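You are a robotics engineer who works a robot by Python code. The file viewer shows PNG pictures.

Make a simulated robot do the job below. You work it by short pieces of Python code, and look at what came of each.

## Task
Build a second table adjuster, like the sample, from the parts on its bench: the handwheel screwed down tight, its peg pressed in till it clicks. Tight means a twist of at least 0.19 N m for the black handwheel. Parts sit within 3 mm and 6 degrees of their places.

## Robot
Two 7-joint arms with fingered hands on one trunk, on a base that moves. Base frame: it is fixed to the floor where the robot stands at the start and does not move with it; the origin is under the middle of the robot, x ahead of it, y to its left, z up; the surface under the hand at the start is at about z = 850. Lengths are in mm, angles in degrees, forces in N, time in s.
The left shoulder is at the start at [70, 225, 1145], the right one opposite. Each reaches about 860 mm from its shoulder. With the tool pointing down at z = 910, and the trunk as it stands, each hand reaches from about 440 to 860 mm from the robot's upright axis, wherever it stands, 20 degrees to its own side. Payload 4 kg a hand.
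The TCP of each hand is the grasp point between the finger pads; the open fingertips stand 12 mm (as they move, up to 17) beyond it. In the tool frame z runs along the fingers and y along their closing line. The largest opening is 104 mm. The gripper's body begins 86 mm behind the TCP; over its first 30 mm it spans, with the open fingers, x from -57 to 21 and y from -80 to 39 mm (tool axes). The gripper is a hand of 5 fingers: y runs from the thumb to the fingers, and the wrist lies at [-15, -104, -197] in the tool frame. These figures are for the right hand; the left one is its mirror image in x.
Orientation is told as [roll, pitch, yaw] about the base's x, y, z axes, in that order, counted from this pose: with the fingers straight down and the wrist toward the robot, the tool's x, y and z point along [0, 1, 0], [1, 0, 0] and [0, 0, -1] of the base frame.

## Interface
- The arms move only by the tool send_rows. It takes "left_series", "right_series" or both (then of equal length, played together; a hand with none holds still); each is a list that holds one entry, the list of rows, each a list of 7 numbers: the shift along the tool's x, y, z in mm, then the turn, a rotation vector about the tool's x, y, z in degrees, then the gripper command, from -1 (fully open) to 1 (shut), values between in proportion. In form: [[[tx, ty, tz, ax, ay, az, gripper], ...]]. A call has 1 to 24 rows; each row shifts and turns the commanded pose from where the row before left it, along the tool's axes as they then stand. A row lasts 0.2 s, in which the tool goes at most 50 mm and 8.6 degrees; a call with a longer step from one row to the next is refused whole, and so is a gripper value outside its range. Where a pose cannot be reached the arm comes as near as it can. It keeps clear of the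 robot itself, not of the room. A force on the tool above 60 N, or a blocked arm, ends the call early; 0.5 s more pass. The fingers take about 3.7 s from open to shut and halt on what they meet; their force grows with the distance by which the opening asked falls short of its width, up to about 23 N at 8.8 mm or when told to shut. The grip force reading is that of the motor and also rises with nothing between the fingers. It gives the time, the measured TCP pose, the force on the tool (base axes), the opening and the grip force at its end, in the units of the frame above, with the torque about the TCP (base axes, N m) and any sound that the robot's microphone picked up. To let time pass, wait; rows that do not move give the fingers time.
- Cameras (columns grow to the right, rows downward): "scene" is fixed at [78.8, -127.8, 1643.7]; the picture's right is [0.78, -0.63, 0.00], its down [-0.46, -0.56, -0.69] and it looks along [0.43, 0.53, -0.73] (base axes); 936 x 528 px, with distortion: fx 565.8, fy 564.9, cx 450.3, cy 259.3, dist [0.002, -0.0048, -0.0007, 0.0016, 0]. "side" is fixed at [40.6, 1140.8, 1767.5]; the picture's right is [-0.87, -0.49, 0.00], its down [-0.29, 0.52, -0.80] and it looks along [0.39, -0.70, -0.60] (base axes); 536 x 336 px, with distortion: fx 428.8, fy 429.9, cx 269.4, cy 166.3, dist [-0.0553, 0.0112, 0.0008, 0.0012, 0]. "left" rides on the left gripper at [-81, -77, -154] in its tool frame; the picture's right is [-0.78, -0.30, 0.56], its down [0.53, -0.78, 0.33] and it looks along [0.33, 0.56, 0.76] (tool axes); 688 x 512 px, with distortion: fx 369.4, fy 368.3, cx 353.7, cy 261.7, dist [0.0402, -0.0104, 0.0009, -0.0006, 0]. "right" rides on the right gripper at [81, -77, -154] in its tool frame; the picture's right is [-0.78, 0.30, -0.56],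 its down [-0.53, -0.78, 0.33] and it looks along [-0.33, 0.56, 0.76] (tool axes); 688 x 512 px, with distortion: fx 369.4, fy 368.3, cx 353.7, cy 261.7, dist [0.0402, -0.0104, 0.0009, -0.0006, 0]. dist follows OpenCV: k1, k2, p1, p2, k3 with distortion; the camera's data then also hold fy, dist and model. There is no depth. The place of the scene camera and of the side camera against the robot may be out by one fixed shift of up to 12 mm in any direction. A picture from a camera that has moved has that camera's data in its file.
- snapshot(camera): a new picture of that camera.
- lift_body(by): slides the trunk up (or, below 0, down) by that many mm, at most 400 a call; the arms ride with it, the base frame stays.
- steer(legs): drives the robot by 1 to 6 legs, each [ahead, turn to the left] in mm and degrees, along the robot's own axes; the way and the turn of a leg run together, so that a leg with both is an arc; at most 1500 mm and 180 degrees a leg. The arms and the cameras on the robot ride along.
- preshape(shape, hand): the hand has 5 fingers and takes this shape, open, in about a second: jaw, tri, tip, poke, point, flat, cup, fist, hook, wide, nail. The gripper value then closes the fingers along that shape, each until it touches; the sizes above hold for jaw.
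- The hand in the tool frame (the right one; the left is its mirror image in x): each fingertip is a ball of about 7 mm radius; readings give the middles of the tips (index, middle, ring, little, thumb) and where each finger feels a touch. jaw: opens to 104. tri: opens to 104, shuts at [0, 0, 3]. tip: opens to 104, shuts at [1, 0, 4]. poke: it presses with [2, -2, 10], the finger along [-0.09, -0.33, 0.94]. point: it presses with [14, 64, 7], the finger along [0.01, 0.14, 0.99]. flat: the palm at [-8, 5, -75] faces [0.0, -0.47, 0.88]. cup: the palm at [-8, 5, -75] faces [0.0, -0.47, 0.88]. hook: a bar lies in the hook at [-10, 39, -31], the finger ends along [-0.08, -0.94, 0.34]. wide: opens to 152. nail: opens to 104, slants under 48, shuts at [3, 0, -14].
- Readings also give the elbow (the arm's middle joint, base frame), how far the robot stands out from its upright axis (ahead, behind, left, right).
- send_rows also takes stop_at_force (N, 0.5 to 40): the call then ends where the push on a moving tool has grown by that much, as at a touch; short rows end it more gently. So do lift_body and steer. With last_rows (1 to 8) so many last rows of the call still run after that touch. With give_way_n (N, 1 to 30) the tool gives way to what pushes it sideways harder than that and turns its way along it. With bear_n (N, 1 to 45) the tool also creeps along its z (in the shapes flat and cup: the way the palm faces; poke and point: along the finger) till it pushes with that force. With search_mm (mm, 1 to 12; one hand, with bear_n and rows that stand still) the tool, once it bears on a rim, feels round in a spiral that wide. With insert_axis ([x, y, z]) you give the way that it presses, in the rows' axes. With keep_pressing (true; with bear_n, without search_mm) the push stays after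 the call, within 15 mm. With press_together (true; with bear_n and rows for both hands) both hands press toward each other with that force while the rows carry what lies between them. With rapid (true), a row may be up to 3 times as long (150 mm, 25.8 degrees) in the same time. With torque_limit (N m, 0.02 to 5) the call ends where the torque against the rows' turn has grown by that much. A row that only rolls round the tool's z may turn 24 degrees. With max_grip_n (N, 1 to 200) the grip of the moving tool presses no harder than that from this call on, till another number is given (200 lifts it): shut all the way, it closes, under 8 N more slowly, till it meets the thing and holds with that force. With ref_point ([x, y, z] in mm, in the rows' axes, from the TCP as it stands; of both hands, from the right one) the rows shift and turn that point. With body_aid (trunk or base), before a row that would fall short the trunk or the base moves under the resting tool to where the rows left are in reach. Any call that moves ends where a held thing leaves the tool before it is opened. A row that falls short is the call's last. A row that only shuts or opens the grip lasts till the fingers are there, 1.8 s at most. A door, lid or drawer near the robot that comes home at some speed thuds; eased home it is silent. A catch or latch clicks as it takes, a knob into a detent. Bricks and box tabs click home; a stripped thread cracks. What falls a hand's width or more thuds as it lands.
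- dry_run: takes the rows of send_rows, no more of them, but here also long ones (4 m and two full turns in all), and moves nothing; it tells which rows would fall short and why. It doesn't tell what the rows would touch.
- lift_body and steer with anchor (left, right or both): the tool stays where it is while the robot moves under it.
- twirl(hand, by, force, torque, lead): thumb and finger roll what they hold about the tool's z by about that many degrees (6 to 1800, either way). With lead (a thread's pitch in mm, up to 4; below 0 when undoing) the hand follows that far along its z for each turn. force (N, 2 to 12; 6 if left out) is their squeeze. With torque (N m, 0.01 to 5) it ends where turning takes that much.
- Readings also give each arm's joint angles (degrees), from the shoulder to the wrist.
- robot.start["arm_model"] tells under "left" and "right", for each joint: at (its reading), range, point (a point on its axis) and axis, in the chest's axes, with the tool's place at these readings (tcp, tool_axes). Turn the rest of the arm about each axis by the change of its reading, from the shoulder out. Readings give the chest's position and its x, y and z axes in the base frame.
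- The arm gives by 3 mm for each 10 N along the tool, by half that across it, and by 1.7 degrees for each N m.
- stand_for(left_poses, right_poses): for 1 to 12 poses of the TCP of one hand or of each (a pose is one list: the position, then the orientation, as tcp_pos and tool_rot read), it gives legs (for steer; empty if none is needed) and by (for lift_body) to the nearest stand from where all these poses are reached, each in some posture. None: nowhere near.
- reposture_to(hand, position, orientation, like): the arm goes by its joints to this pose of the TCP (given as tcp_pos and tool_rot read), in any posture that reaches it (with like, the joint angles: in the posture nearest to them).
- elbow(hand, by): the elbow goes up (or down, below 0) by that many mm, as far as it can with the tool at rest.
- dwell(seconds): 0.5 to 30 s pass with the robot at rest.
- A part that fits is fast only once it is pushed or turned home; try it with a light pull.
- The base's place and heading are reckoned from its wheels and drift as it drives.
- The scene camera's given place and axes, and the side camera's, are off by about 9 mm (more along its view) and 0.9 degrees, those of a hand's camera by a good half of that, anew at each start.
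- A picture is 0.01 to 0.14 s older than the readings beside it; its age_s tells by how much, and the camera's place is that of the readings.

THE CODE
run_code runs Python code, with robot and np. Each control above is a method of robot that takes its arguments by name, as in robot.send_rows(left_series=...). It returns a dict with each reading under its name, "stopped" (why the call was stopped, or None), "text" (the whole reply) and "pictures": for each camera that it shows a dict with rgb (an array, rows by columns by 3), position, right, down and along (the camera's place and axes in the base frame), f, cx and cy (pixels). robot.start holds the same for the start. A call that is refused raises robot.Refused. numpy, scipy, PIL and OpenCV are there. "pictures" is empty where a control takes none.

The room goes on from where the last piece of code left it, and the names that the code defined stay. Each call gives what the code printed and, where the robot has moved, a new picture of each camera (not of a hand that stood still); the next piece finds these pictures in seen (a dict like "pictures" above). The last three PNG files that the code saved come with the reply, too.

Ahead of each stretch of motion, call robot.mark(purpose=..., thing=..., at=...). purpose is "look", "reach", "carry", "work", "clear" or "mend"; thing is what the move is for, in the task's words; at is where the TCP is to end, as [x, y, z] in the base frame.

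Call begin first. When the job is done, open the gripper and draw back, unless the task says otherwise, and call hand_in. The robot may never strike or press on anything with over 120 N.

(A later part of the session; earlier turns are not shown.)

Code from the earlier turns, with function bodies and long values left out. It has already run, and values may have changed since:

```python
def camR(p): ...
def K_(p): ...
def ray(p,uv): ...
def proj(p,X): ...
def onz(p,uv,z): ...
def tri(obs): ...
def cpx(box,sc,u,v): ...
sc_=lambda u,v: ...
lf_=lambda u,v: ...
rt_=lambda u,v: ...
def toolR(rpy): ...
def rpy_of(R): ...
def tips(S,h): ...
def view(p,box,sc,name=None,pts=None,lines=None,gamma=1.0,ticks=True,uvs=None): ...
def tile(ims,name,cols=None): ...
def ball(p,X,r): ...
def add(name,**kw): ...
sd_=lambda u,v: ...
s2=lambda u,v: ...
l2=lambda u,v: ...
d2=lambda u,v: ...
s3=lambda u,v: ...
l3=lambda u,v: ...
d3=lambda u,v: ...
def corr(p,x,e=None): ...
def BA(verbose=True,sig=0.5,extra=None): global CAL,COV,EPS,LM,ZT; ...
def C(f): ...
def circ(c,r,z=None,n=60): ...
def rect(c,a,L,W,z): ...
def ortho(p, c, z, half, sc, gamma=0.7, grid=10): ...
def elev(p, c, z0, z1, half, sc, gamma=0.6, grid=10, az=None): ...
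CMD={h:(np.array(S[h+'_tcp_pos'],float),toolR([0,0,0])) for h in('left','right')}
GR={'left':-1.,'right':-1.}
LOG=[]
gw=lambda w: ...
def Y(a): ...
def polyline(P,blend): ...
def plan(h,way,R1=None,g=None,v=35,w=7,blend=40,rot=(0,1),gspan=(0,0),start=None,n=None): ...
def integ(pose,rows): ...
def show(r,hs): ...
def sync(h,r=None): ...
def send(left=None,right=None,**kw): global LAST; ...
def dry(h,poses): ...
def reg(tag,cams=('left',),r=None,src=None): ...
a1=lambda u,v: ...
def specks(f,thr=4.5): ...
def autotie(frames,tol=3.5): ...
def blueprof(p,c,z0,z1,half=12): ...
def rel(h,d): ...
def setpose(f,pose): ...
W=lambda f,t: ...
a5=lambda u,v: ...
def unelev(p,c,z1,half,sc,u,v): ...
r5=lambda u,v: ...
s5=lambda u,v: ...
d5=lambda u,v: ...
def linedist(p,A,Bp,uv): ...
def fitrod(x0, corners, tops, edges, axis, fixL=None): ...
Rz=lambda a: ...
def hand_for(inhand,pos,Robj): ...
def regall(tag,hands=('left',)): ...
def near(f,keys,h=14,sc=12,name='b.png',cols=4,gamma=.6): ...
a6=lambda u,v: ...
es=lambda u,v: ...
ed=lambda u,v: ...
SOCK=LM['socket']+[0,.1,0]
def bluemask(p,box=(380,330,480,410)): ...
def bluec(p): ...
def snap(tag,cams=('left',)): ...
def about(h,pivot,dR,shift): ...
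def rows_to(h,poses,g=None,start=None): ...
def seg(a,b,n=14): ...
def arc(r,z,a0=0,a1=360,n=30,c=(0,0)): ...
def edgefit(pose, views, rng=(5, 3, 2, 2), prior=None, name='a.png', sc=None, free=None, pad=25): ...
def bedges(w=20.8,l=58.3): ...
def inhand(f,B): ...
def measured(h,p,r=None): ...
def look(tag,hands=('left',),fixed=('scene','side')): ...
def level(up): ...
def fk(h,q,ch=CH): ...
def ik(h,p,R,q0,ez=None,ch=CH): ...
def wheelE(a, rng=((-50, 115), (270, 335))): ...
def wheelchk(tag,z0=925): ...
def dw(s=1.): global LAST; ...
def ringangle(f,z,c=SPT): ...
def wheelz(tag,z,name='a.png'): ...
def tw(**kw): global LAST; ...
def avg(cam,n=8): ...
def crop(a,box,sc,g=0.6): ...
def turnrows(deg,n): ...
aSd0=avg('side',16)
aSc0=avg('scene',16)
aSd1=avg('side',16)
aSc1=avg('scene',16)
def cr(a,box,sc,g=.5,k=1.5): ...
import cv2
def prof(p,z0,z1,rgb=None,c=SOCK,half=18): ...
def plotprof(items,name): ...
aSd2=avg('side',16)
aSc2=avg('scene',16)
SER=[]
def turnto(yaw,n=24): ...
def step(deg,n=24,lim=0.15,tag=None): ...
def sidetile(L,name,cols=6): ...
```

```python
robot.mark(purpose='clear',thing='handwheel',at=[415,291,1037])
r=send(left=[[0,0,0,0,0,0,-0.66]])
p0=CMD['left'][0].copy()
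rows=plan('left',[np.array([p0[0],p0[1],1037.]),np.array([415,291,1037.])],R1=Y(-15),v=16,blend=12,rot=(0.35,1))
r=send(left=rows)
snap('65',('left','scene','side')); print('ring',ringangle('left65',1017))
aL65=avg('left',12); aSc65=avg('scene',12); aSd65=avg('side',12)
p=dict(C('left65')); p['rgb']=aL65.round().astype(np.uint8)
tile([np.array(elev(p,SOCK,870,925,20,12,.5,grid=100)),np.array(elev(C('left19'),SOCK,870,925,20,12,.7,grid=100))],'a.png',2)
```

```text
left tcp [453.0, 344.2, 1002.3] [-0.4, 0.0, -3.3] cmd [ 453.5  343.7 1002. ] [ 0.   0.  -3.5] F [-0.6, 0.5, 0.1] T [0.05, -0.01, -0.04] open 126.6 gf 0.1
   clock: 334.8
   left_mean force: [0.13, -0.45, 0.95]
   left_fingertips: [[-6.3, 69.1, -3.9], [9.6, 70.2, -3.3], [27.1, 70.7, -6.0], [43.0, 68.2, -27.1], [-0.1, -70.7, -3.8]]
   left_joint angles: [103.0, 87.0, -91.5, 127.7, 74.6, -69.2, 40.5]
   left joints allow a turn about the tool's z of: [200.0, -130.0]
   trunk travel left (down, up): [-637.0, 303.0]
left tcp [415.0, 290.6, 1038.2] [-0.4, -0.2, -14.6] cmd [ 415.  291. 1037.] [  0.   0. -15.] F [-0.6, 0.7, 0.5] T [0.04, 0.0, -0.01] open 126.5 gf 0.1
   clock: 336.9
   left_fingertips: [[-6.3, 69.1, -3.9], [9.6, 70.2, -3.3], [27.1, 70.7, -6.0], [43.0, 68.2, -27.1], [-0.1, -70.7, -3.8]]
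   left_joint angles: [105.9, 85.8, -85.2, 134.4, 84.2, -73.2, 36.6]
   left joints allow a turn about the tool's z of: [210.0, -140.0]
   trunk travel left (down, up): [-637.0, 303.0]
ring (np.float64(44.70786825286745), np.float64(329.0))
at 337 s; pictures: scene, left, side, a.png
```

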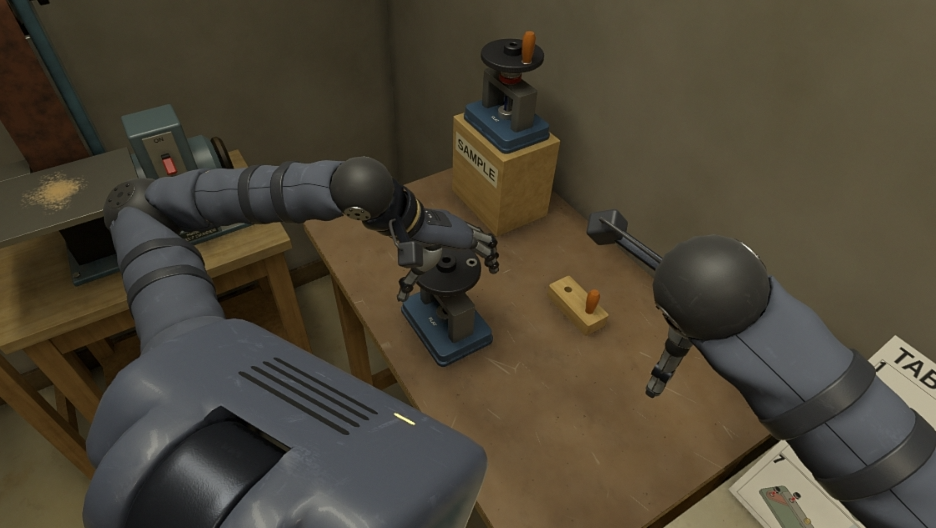

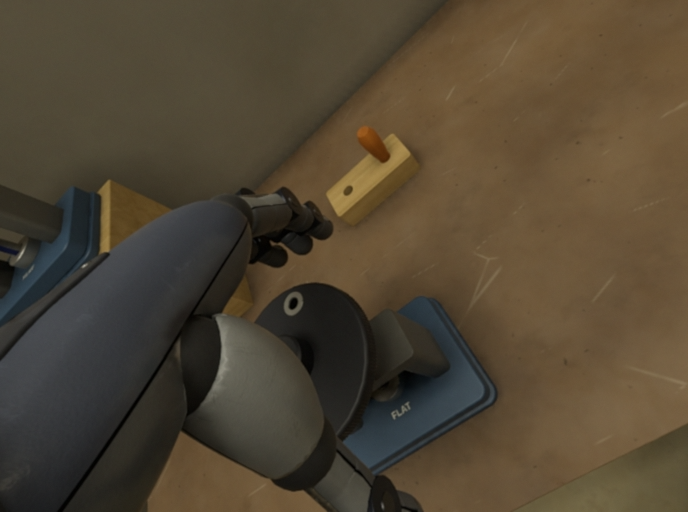

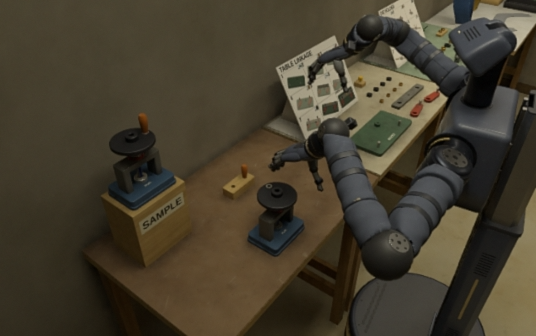

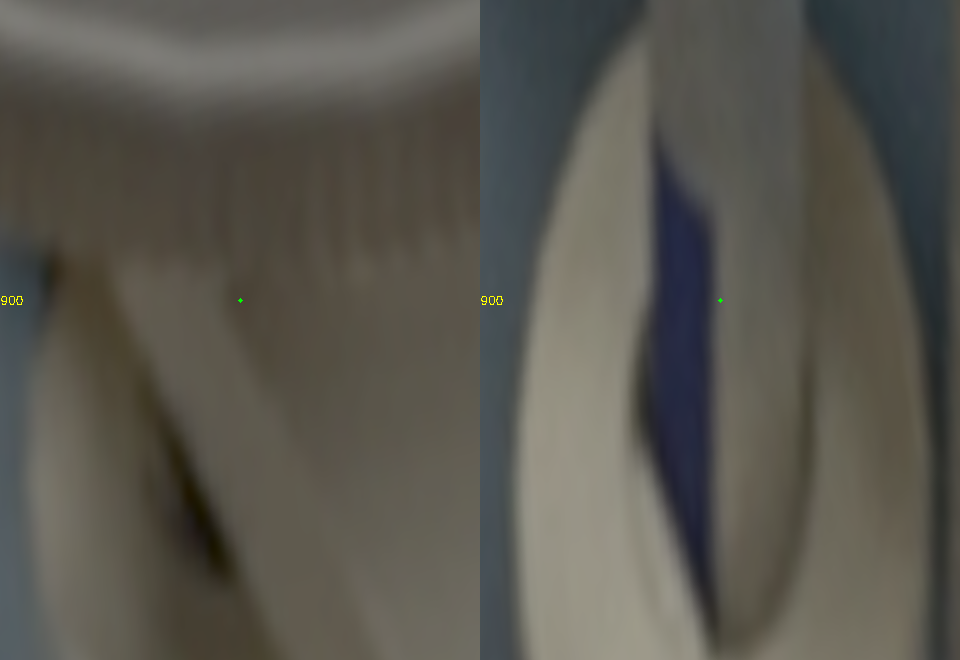

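```python
tgt=np.array([362,308,1030.])
rows=plan('left',[tgt],R1=Y(-35),v=14,w=5)
print(len(rows)); print(robot.dry_run(left_series=[rows])['text'][:400])
robot.mark(purpose='look',thing='spindle flat',at=tgt.tolist())
r=send(left=rows)
snap('66',('left','scene','side')); print('ring',ringangle('left66',1017))
aL66=avg('left',16)
p=dict(C('left66')); p['rgb']=aL66.round().astype(np.uint8)
tile([np.array(elev(p,SOCK,870,925,20,12,.5,grid=100)),np.array(elev(C('left10'),SOCK,870,925,20,12,.7,grid=100))],'a.png',2)
plotprof([('10',prof(C('left10'),900,906)),('66 hi',prof(C('left66'),897,901,aL66)),('66',prof(C('left66'),892,896,aL66)),('66 lo',prof(C('left66'),886,890,aL66)),('10 lo',prof(C('left10'),887,891))],'b.png')
```

```text
7
every row is in reach
left fingertips at the last pose, as now bent (base frame): [[415.0, 264.0, 1034.0], [425.0, 277.0, 1033.0], [435.0, 291.0, 1036.0], [441.0, 306.0, 1057.0], [303.0, 349.0, 1033.0]]
left tcp [361.8, 308.1, 1029.3] [0.1, -0.6, -34.4] cmd [ 362.  308. 1030.] [  0.   0. -35.] F [-0.1, -0.7, 0.3] T [0.02, 0.02, -0.02] open 126.5 gf 0.2
   clock: 338.7
   left_fingertips: [[-6.3, 69.1, -3.9], [9.6, 70.2, -3.3], [27.1, 70.7, -6.0], [43.0, 68.2, -27.1], [-0.1, -70.7, -3.8]]
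   left_joint angles: [112.1, 98.7, -90.6, 136.3, 100.1, -69.5, 5.3]
   left joints allow a turn about the tool's z of: [190.0, -20.0]
   trunk travel left (down, up): [-637.0, 303.0]
ring (np.float64(67.09219520061072), np.float64(329.0))
at 339 s; pictures: scene, left, side, a.png, b.png
```

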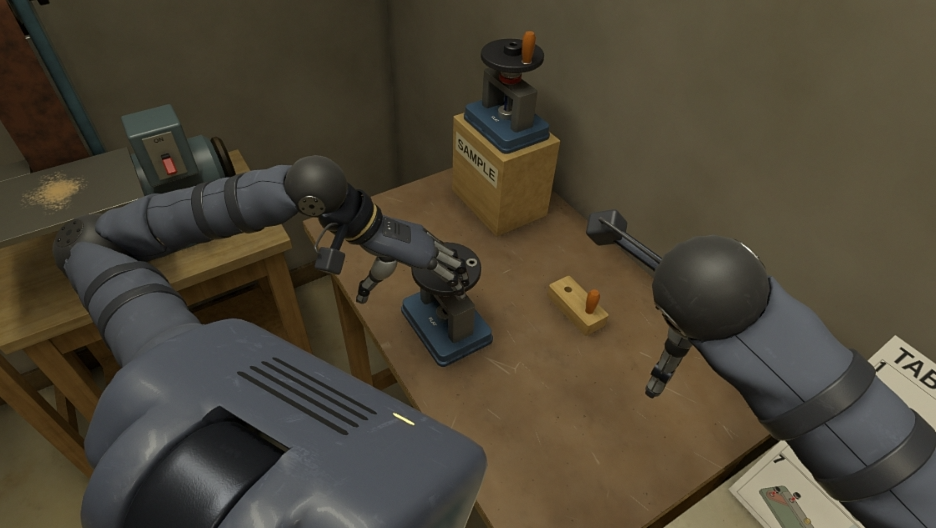

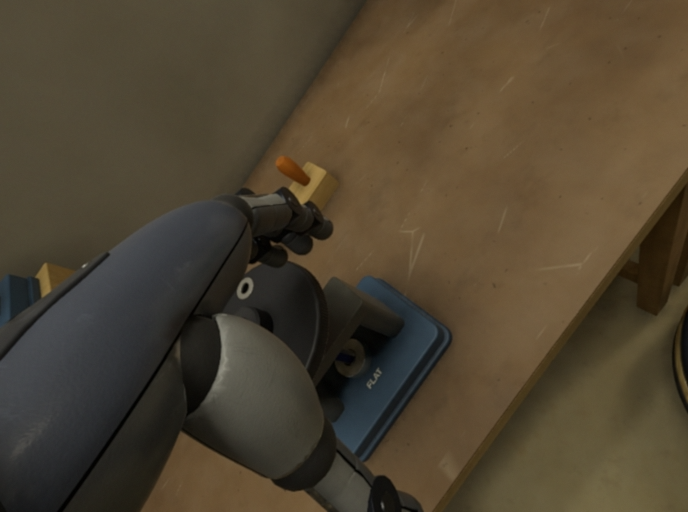

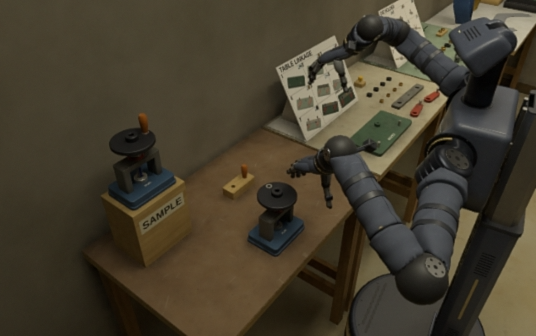

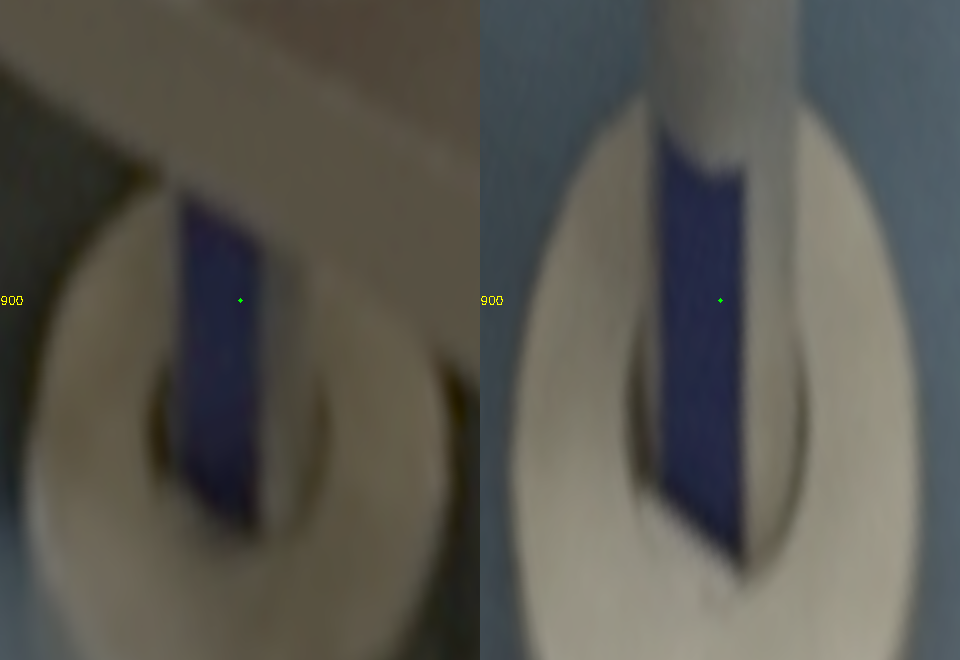

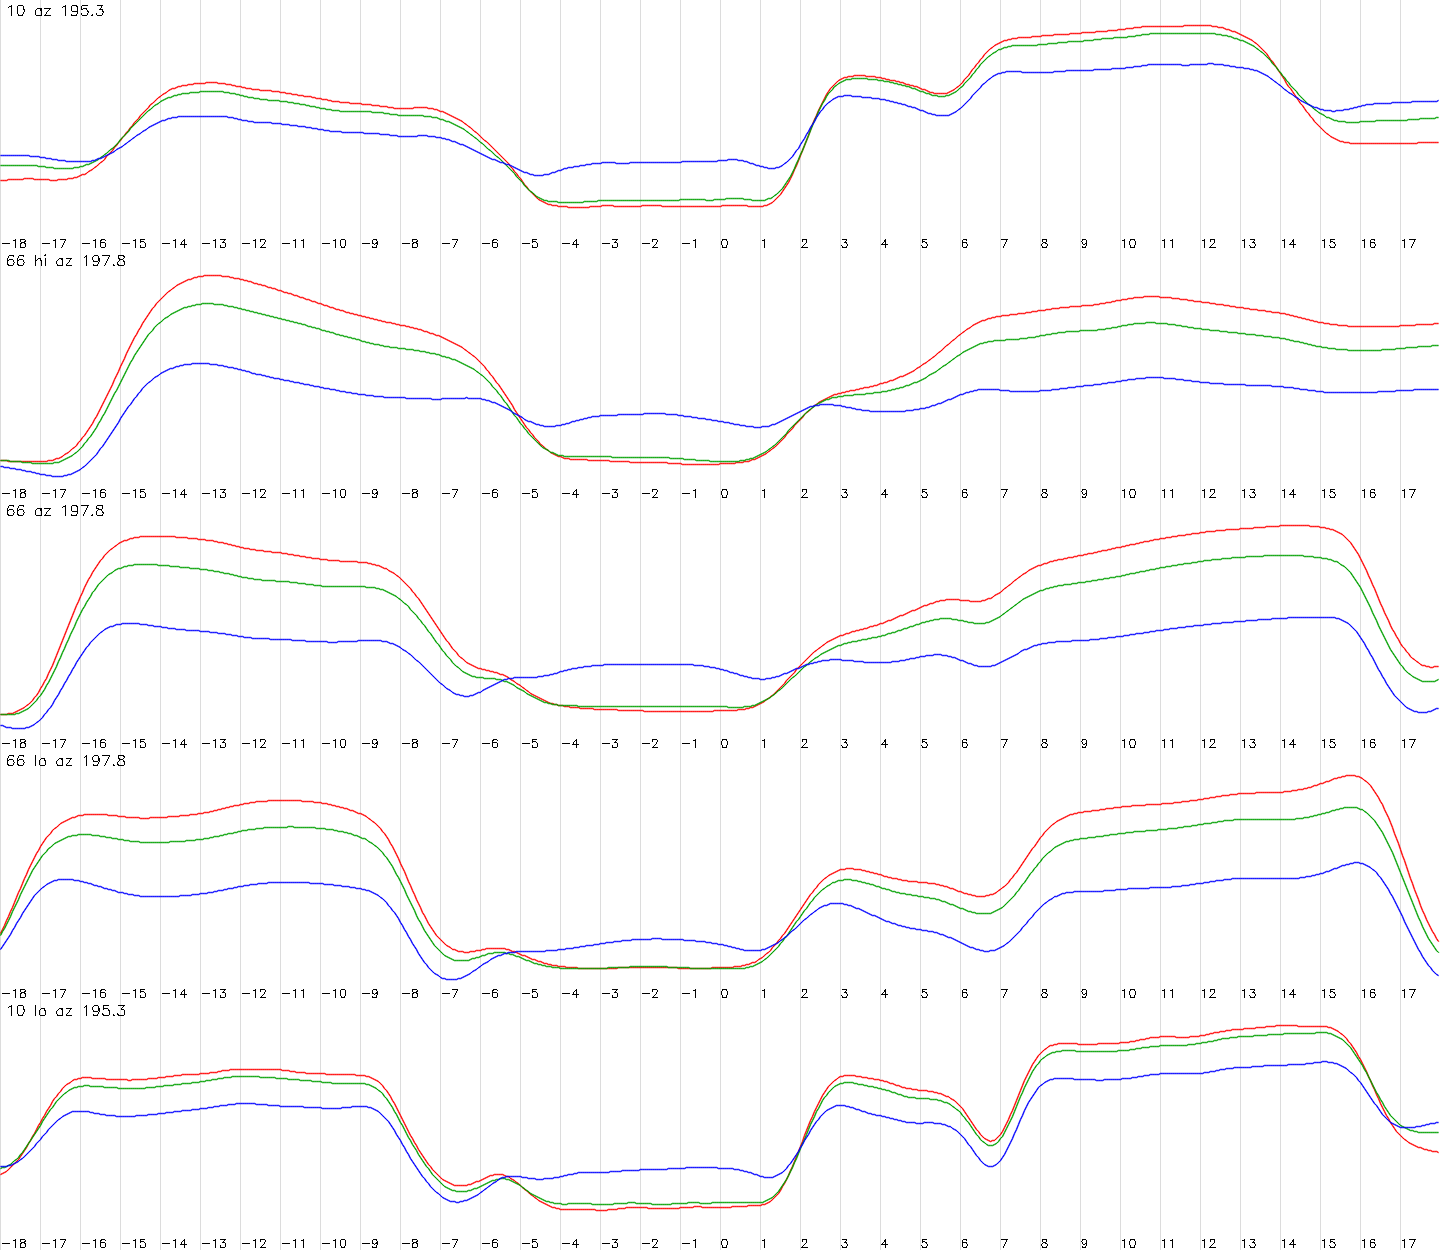

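```python
PEG=np.array([654,195.4,929.6])
tile([np.array(elev(C(k),PEG,870,940,16,8,.8,grid=10)) for k in ('left57','left64','left63','left65','scene66','side66')],'a.png',6)
robot.mark(purpose='reach',thing='peg',at=[654,195,923])
r=robot.preshape(shape='tri',hand='left'); LAST=r; GR['left']=-1; LOG.append(r); show(r,['left'])
rows=plan('left',[np.array([590,220,1030.]),np.array([654,195.4,1000.]),np.array([654,195.4,952.])],R1=Y(-30),g=gw(42),v=32,blend=40,gspan=(0.05,0.85))
print(len(rows)); print(robot.dry_run(left_series=[rows])['text'][:400])
r=send(left=rows)
snap('67',('left','scene','side'))
```

```text
left tcp [362.2, 308.3, 1029.4] [-0.1, -0.5, -34.3] cmd [ 362.  308. 1030.] [  0.   0. -35.] F [0.7, 0.1, -0.7] T [0.02, 0.01, 0.03] open 101.2 gf 0.0
   clock: 339.6
   left_fingertips: [[-8.3, 58.3, 2.1], [7.9, 58.8, 3.4], [24.7, -5.8, -49.5], [36.3, -9.2, -56.1], [-0.1, -60.4, 0.8]]
   left_joint angles: [112.0, 98.6, -90.5, 136.2, 100.1, -69.6, 5.5]
   trunk travel left (down, up): [-637.0, 303.0]
14
every row is in reach
left fingertips at the last pose, as now bent (base frame): [[702.0, 161.0, 951.0], [710.0, 174.0, 950.0], [661.0, 222.0, 1003.0], [665.0, 233.0, 1009.0], [603.0, 226.0, 952.0]]
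left tcp [656.1, 198.0, 954.2] [-0.6, -0.4, -29.5] cmd [654.  195.4 952. ] [  0.   0. -30.] F [0.9, -0.1, 0.4] T [0.01, -0.02, 0.04] open 41.7 gf 0.1
   clock: 342.9
   left_fingertips: [[-8.9, 28.0, 4.0], [8.2, 28.0, 4.1], [25.3, -6.4, -55.1], [35.8, -8.3, -62.7], [0.2, -29.3, 2.7]]
   left_joint angles: [95.8, 44.7, -97.7, 83.9, 87.7, -50.1, 12.0]
   left joints allow a turn about the tool's z of: [80.0, -150.0]
   trunk travel left (down, up): [-637.0, 303.0]
at 343 s; pictures: scene, left, side, a.png
```

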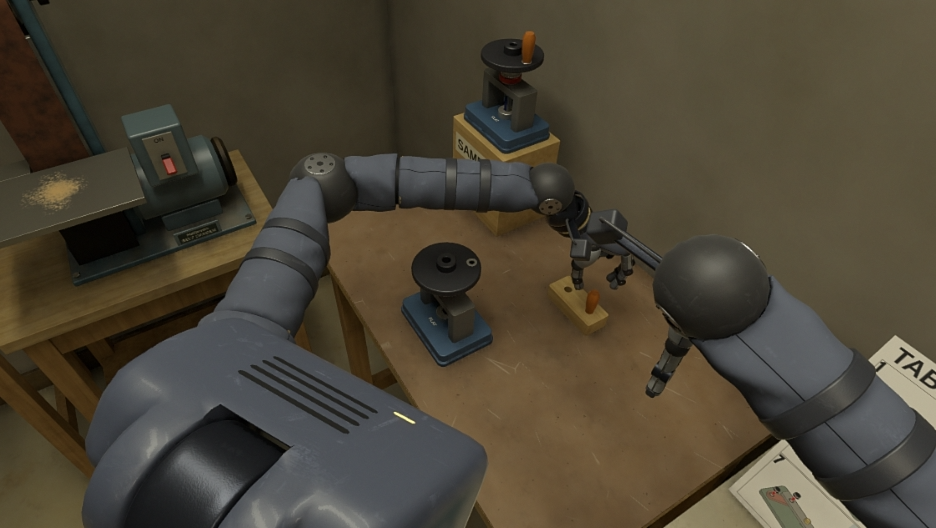

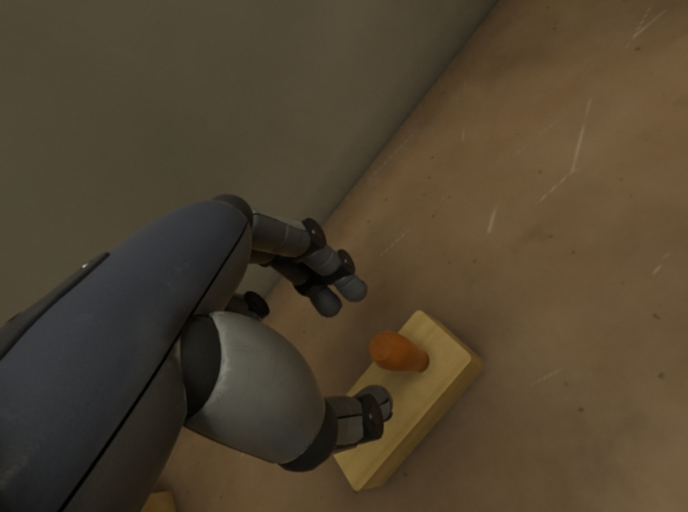

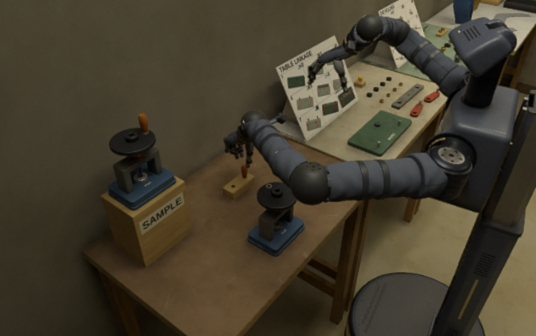

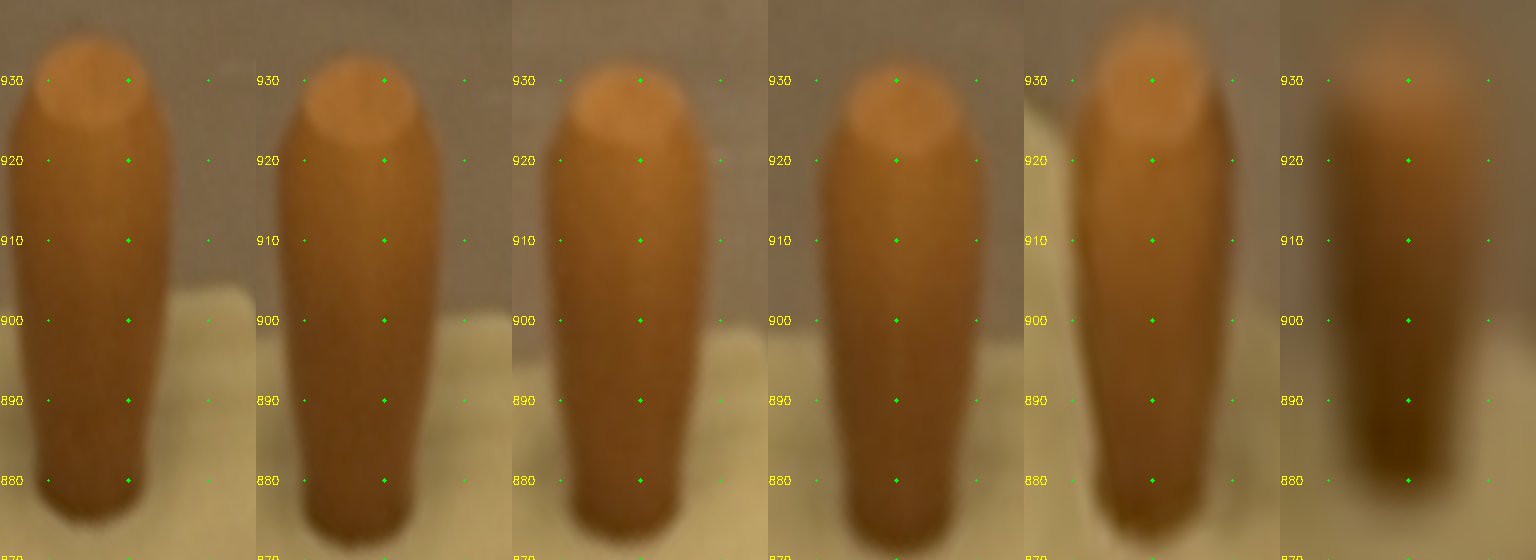

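```python
from scipy.optimize import least_squares
from scipy.ndimage import gaussian_filter
PROF=np.array([[0,7.0],[-3,8.3],[-6,9.4],[-10,10.2],[-15,10.2],[-22,9.9],[-30,9.1],[-38,7.9],[-45,7.0],[-50,7.0]])
def pegrings(top,ax,prof=None,step=2.):
    prof=PROF if prof is None else prof
    ax=np.array(ax,float); ax/=np.linalg.norm(ax)
    e1=np.cross([0,1,0],ax); e1/=np.linalg.norm(e1); e2=np.cross(ax,e1)
    t=np.radians(np.arange(0,360,5))
    return [top+z*ax+r*(np.cos(t)[:,None]*e1+np.sin(t)[:,None]*e2) for z,r in prof]
def pegmask(p,top,ax,box,S=8,prof=None):
    x0,y0,x1,y1=box
    m=np.zeros(((y1-y0)*S,(x1-x0)*S),np.uint8)
    R=[(np.array(proj(p,q)).reshape(-1,2)-[x0,y0]+.5)*S-.5 for q in pegrings(top,ax,prof)]
    for a,b in zip(R[:-1],R[1:]):
        h=cv2.convexHull(np.round(np.vstack([a,b])*16).astype(np.int32))
        cv2.fillConvexPoly(m,h,255,cv2.LINE_8,4)
    return m
def pegview(p,top,ax=(0,0,1),pad=25,S=8,rgb=None,pts=None,prof=None,g=.7):
    uv=np.vstack([np.array(proj(p,q)).reshape(-1,2) for q in pegrings(top,ax,prof)])
    box=(int(uv[:,0].min()-pad),int(uv[:,1].min()-pad),int(uv[:,0].max()+pad),int(uv[:,1].max()+pad))
    im=cr((p['rgb'] if rgb is None else rgb).astype(float),box,S,g,1.2).copy()
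    m=pegmask(p,top,ax,box,S,prof)
    cs,_=cv2.findContours(m,cv2.RETR_EXTERNAL,cv2.CHAIN_APPROX_NONE)
    for c in cs:
        for q in c[::6,0]: cv2.circle(im,tuple(int(v) for v in q),1,(0,255,0),-1)
    for q in (np.array(proj(p,pegrings(top,ax,prof)[0])).reshape(-1,2)[::3]-box[:2]+.5)*S: cv2.circle(im,tuple(int(v) for v in q),1,(0,255,255),-1)
    if pts is not None:
        for P in pts:
            q=(np.ravel(proj(p,P))-box[:2]+.5)*S
            rr=7*p['f']/((P-np.array(p['position']))@np.array(p['along']))*S if 'f' in p else 5
            cv2.circle(im,tuple(int(v) for v in q),int(rr),(255,0,255),1)
    return im
def tips(meas=False):
    p,R=CMD['left']
    if meas: p,R=np.array(LAST['left_tcp_pos']),toolR(LAST['left_tool_rot'])
    return [p+R@np.array(LAST['left_fingertips'][i]) for i in (0,1,4)]
aL67=avg('left',6); aSc67=avg('scene',8); aSd67=avg('side',8)
print(C('left67').keys())
tile([pegview(C('left67'),PEG,pad=62,S=5,rgb=aL67,pts=tips())],'a.png',1)
tile([pegview(C('scene67'),PEG,pad=28,S=9,rgb=aSc67,pts=tips()),pegview(C('side67'),PEG,pad=18,S=14,rgb=aSd67,pts=tips())],'b.png',2)
```

```text
dict_keys(['position', 'right', 'down', 'along', 'f', 'cx', 'cy', 'fy', 'dist', 'model', 'age_s', 'rgb', 'raw'])
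at 343 s; pictures: a.png, b.png
```

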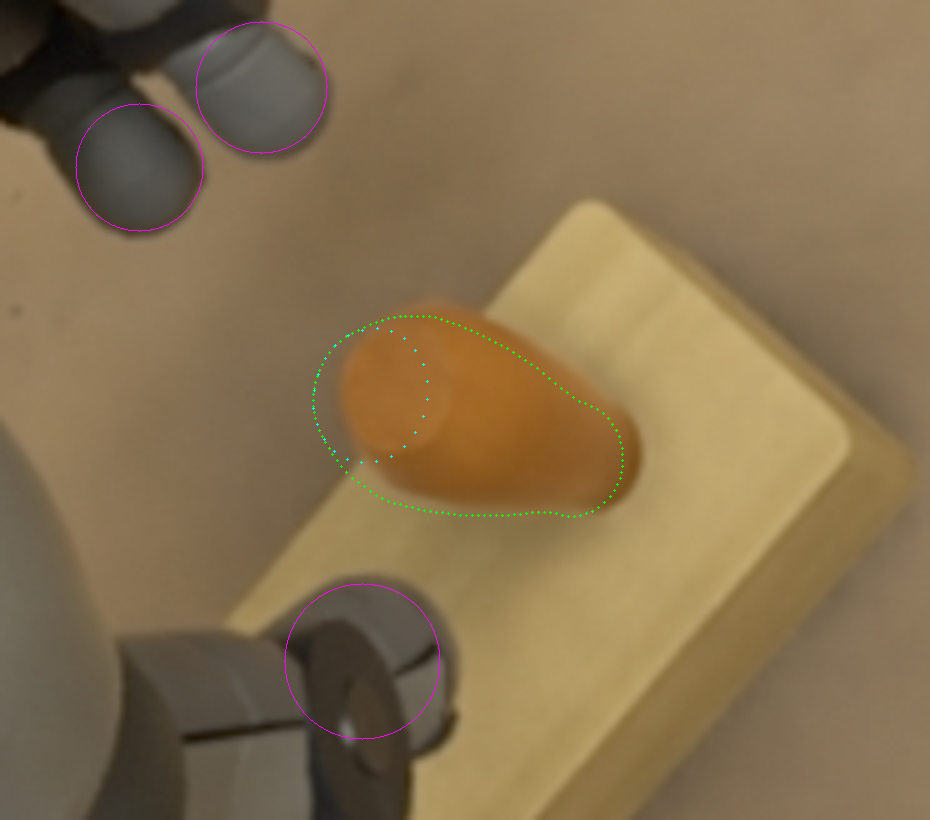

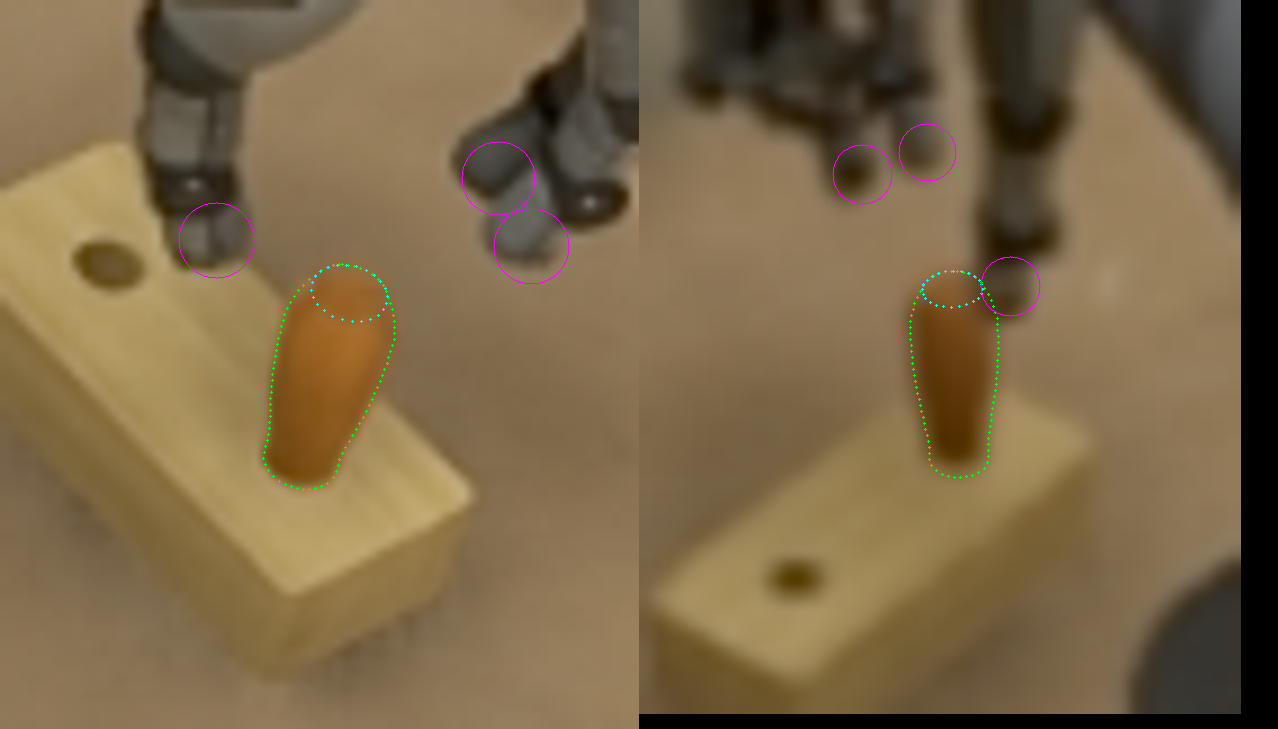

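```python
def pj(p,P): return np.ravel(proj(p,np.array(P,float)))
t0=np.mean(tips(),0)
def res(d):
    a=pj(C('left67'),PEG-d)-pj(C('left67'),PEG)-[4.8,-2.1]
    b=pj(C('scene67'),t0+d)-pj(C('scene67'),t0)-[-0.75,-0.8]
    c=pj(C('side67'),t0+d)-pj(C('side67'),t0)-[-0.4,0.2]
    return np.r_[a/0.7,b/0.4,c/0.4]
s=least_squares(res,[0,0,0]); print(np.round(s.x,2),np.round(s.fun,2))
dH=s.x
```

```text
[1.4 2.3 0. ] [-0.8 -0.2  0.6 -1.1 -0.9  0.1]
at 343 s; pictures: none, as the robot has not moved
```

```python
G=np.array([651.8,193.8,919.7])
robot.mark(purpose='reach',thing='peg',at=G.tolist())
rows=plan('left',[G],g=gw(31),v=9,gspan=(0.3,1))
r=send(left=rows)
snap('68',('left','scene','side'))
tile([pegview(C('left68'),PEG-dH,pad=45,S=5,pts=tips()),pegview(C('scene68'),PEG,pad=22,S=10,pts=[t+dH for t in tips()])],'a.png',2)
```

```text
left tcp [653.1, 195.2, 922.4] [-0.6, -0.4, -29.5] cmd [651.8 193.8 919.7] [  0.   0. -30.] F [-0.1, -0.2, 0.2] T [-0.01, 0.03, 0.0] open 32.6 gf 0.1
   clock: 344.6
   left_fingertips: [[-9.4, 23.8, 3.7], [8.4, 22.6, 3.6], [25.3, -6.4, -55.1], [35.8, -8.3, -62.7], [-0.5, -23.6, 3.1]]
   left_joint angles: [92.4, 44.7, -98.3, 84.5, 84.6, -46.9, 13.6]
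   left joints allow a turn about the tool's z of: [80.0, -150.0]
   trunk travel left (down, up): [-637.0, 303.0]
at 345 s; pictures: scene, left, side, a.png
```

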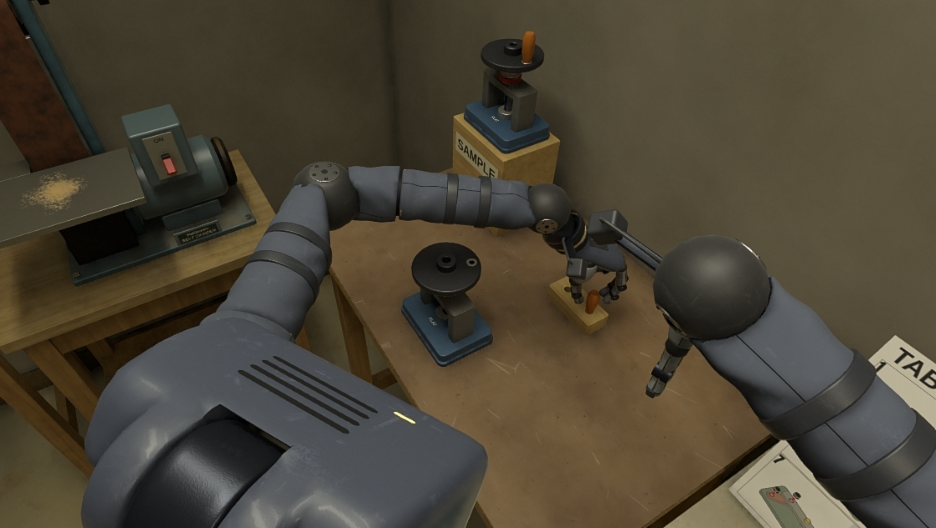

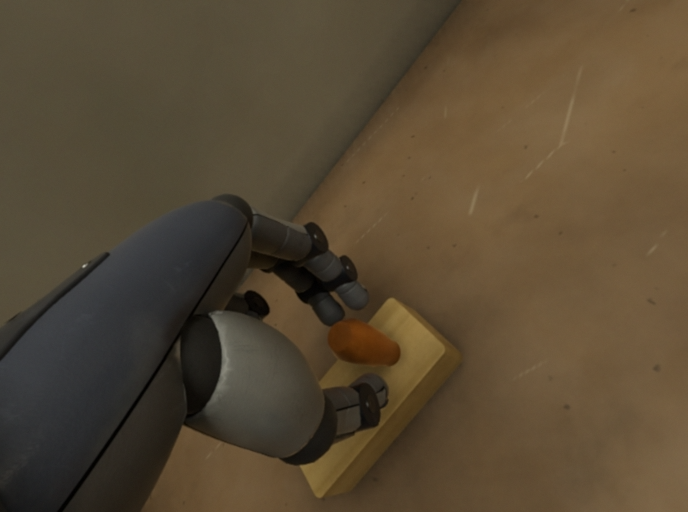

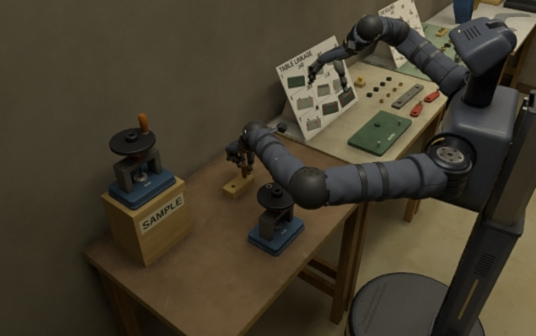

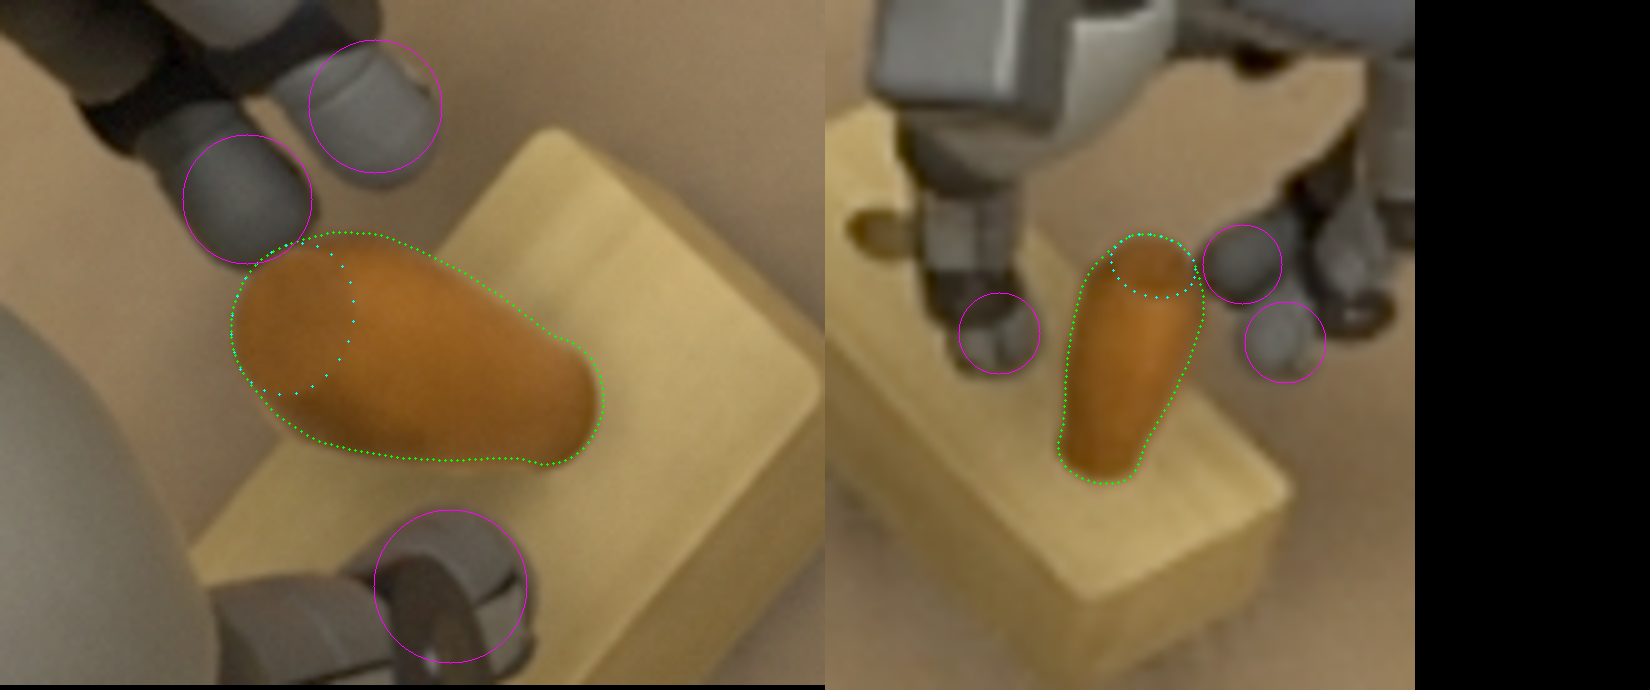

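```python
r=send(left=[[0,0,1.5,0,0,0,gw(27)],[0,0,0,0,0,0,1.0],[0,0,0,0,0,0,1.0]],max_grip_n=14)
snap('69',('left','scene','side'))
tile([pegview(C('left69'),PEG-dH,pad=45,S=5,pts=tips()),pegview(C('scene69'),PEG,pad=22,S=10,pts=[t+dH for t in tips()])],'a.png',2)
```

```text
left tcp [653.2, 195.6, 918.8] [-0.6, -0.4, -29.5] cmd [651.8 193.8 918.2] [  0.   0. -30.] F [1.0, -0.5, 0.3] T [-0.01, 0.0, 0.0] open 13.6 gf 9.6
   clock: 346.5
   left_mean force: [0.66, -0.05, 0.11]
   left_fingertips: [[-8.6, 12.6, 3.6], [7.5, 13.1, 4.0], [24.4, -7.0, -61.3], [36.3, -6.9, -67.2], [-1.3, -15.9, 3.4]]
   left_touch: [[-5.6, 9.1, 3.3], [5.8, 8.6, 3.9], -, -, [-1.1, -10.1, 2.6]]
   left_joint angles: [92.3, 44.6, -98.3, 84.3, 84.5, -46.8, 13.5]
   left joints allow a turn about the tool's z of: [80.0, -150.0]
   trunk travel left (down, up): [-637.0, 303.0]
at 347 s; pictures: scene, left, side, a.png
```

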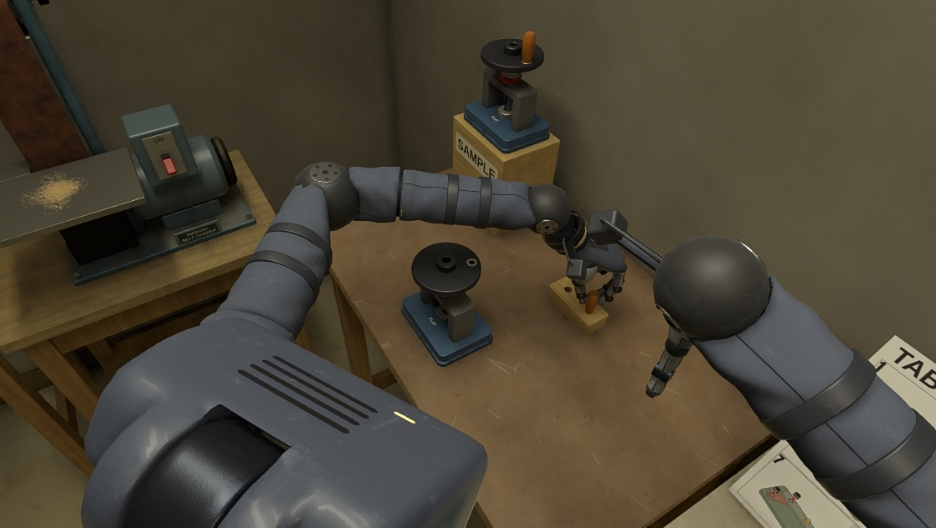

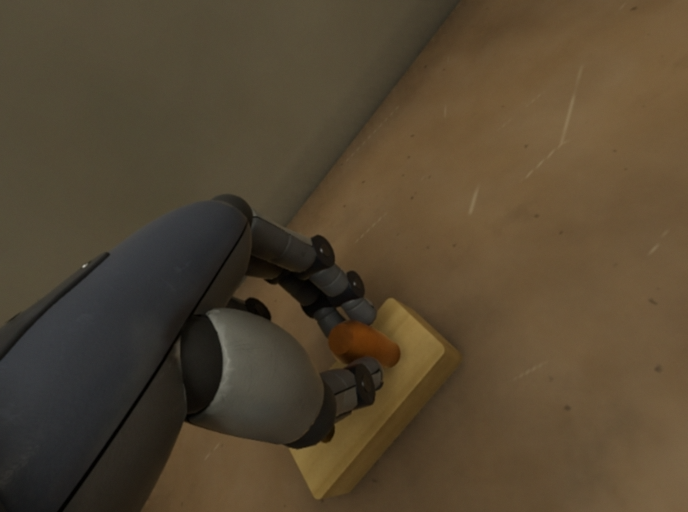

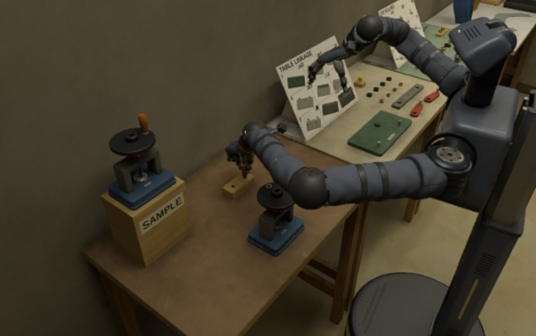

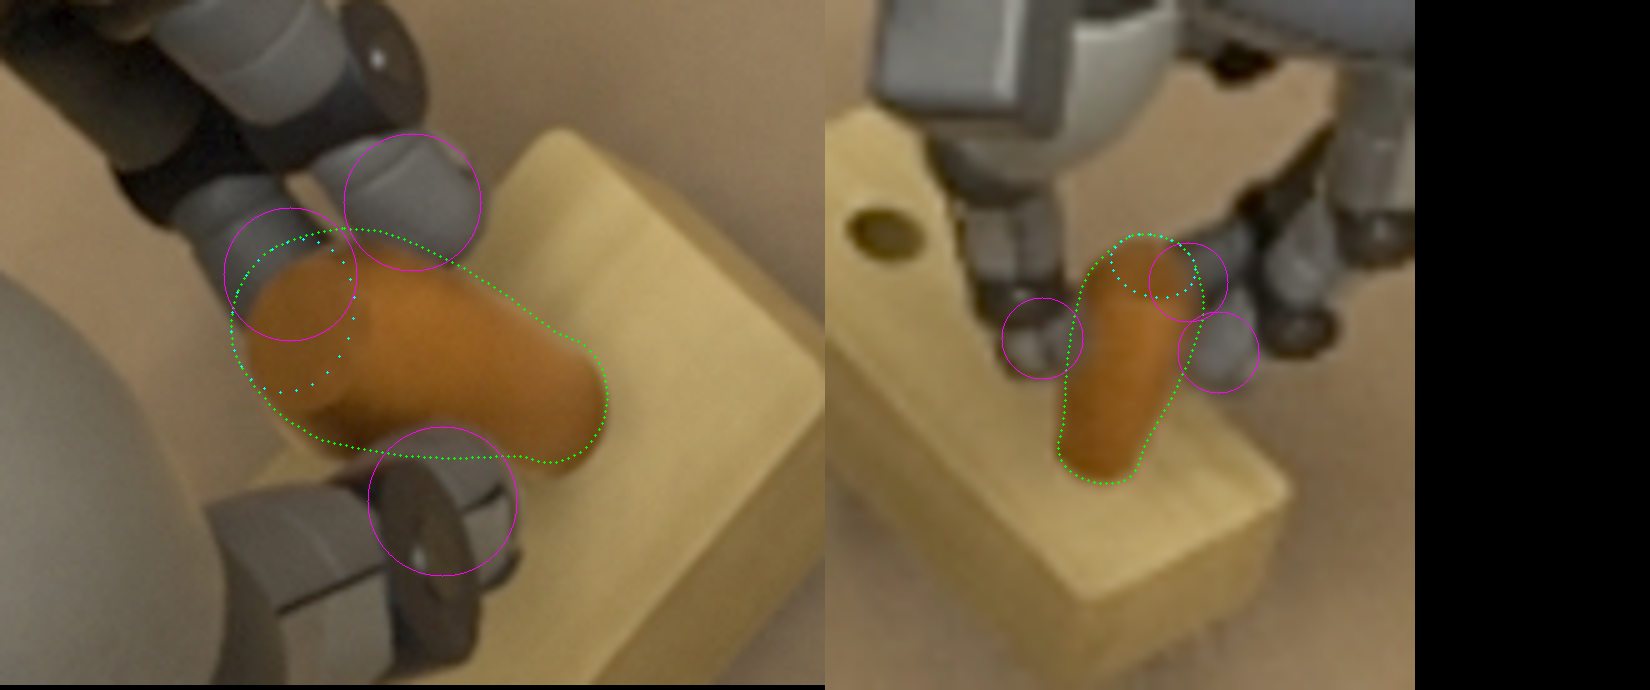

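```python
H0=np.array([489.7,323.9,1005.])
robot.mark(purpose='carry',thing='peg',at=[489.7,323.9,1044])
p0=CMD['left'][0].copy()
r=send(left=[[0,0,0,0,0,0,1.0]]+[[0,0,-d,0,0,0,1.0] for d in (2,4,5,5,5,5)],stop_at_force=5)
snap('70',('left','scene','side'))
if not r['stopped']:
    rows=plan('left',[np.array([p0[0],p0[1],975.]),np.array([570,260,1076.]),np.array([H0[0],H0[1],1074.])],v=24,blend=45)
    print(len(rows))
    r=send(left=rows)
    snap('71',('left','scene','side'))
    pt=CMD['left'][0]+[0,0,11.4]
    tile([pegview(C('left71'),pt,pad=45,S=5,pts=tips()),pegview(C('scene71'),pt,pad=22,S=9),pegview(C('side71'),pt,pad=14,S=13)],'a.png',3)
```

```text
left tcp [652.9, 195.6, 945.8] [-0.6, -0.4, -29.5] cmd [651.8 193.8 944.2] [  0.   0. -30.] F [-0.1, -0.9, 0.6] T [-0.02, 0.0, -0.02] open 13.5 gf 10.2
   clock: 348.6
   left_fingertips: [[-8.6, 12.6, 3.6], [7.5, 13.1, 4.0], [24.2, -4.9, -64.8], [37.1, -6.0, -70.9], [-1.3, -15.9, 3.4]]
   left_touch: [[-6.5, 9.1, 3.8], [6.0, 9.1, 4.5], -, -, [-0.5, -10.1, 3.2]]
   left_joint angles: [94.5, 44.7, -97.9, 84.6, 86.2, -49.0, 13.1]
   left joints allow a turn about the tool's z of: [80.0, -150.0]
   trunk travel left (down, up): [-637.0, 303.0]
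14
left tcp [487.3, 324.4, 1075.4] [-0.3, -0.4, -29.6] cmd [ 489.7  323.9 1074. ] [  0.   0. -30.] F [-0.1, 1.0, -1.1] T [-0.03, 0.02, 0.0] open 14.6 gf 9.6
   clock: 351.7
   left_fingertips: [[-10.0, 11.9, 4.0], [7.5, 13.1, 4.0], [24.5, -3.8, -65.5], [37.1, -6.0, -70.9], [0.1, -15.5, 1.6]]
   left_touch: [[-6.1, 8.9, 4.1], [5.8, 9.5, 3.9], -, -, [-0.3, -10.0, 1.5]]
   left_joint angles: [109.6, 78.2, -88.7, 111.5, 98.5, -70.2, 5.7]
   left joints allow a turn about the tool's z of: [160.0, -170.0]
   trunk travel left (down, up): [-642.0, 298.0]
at 352 s; pictures: scene, left, side
```

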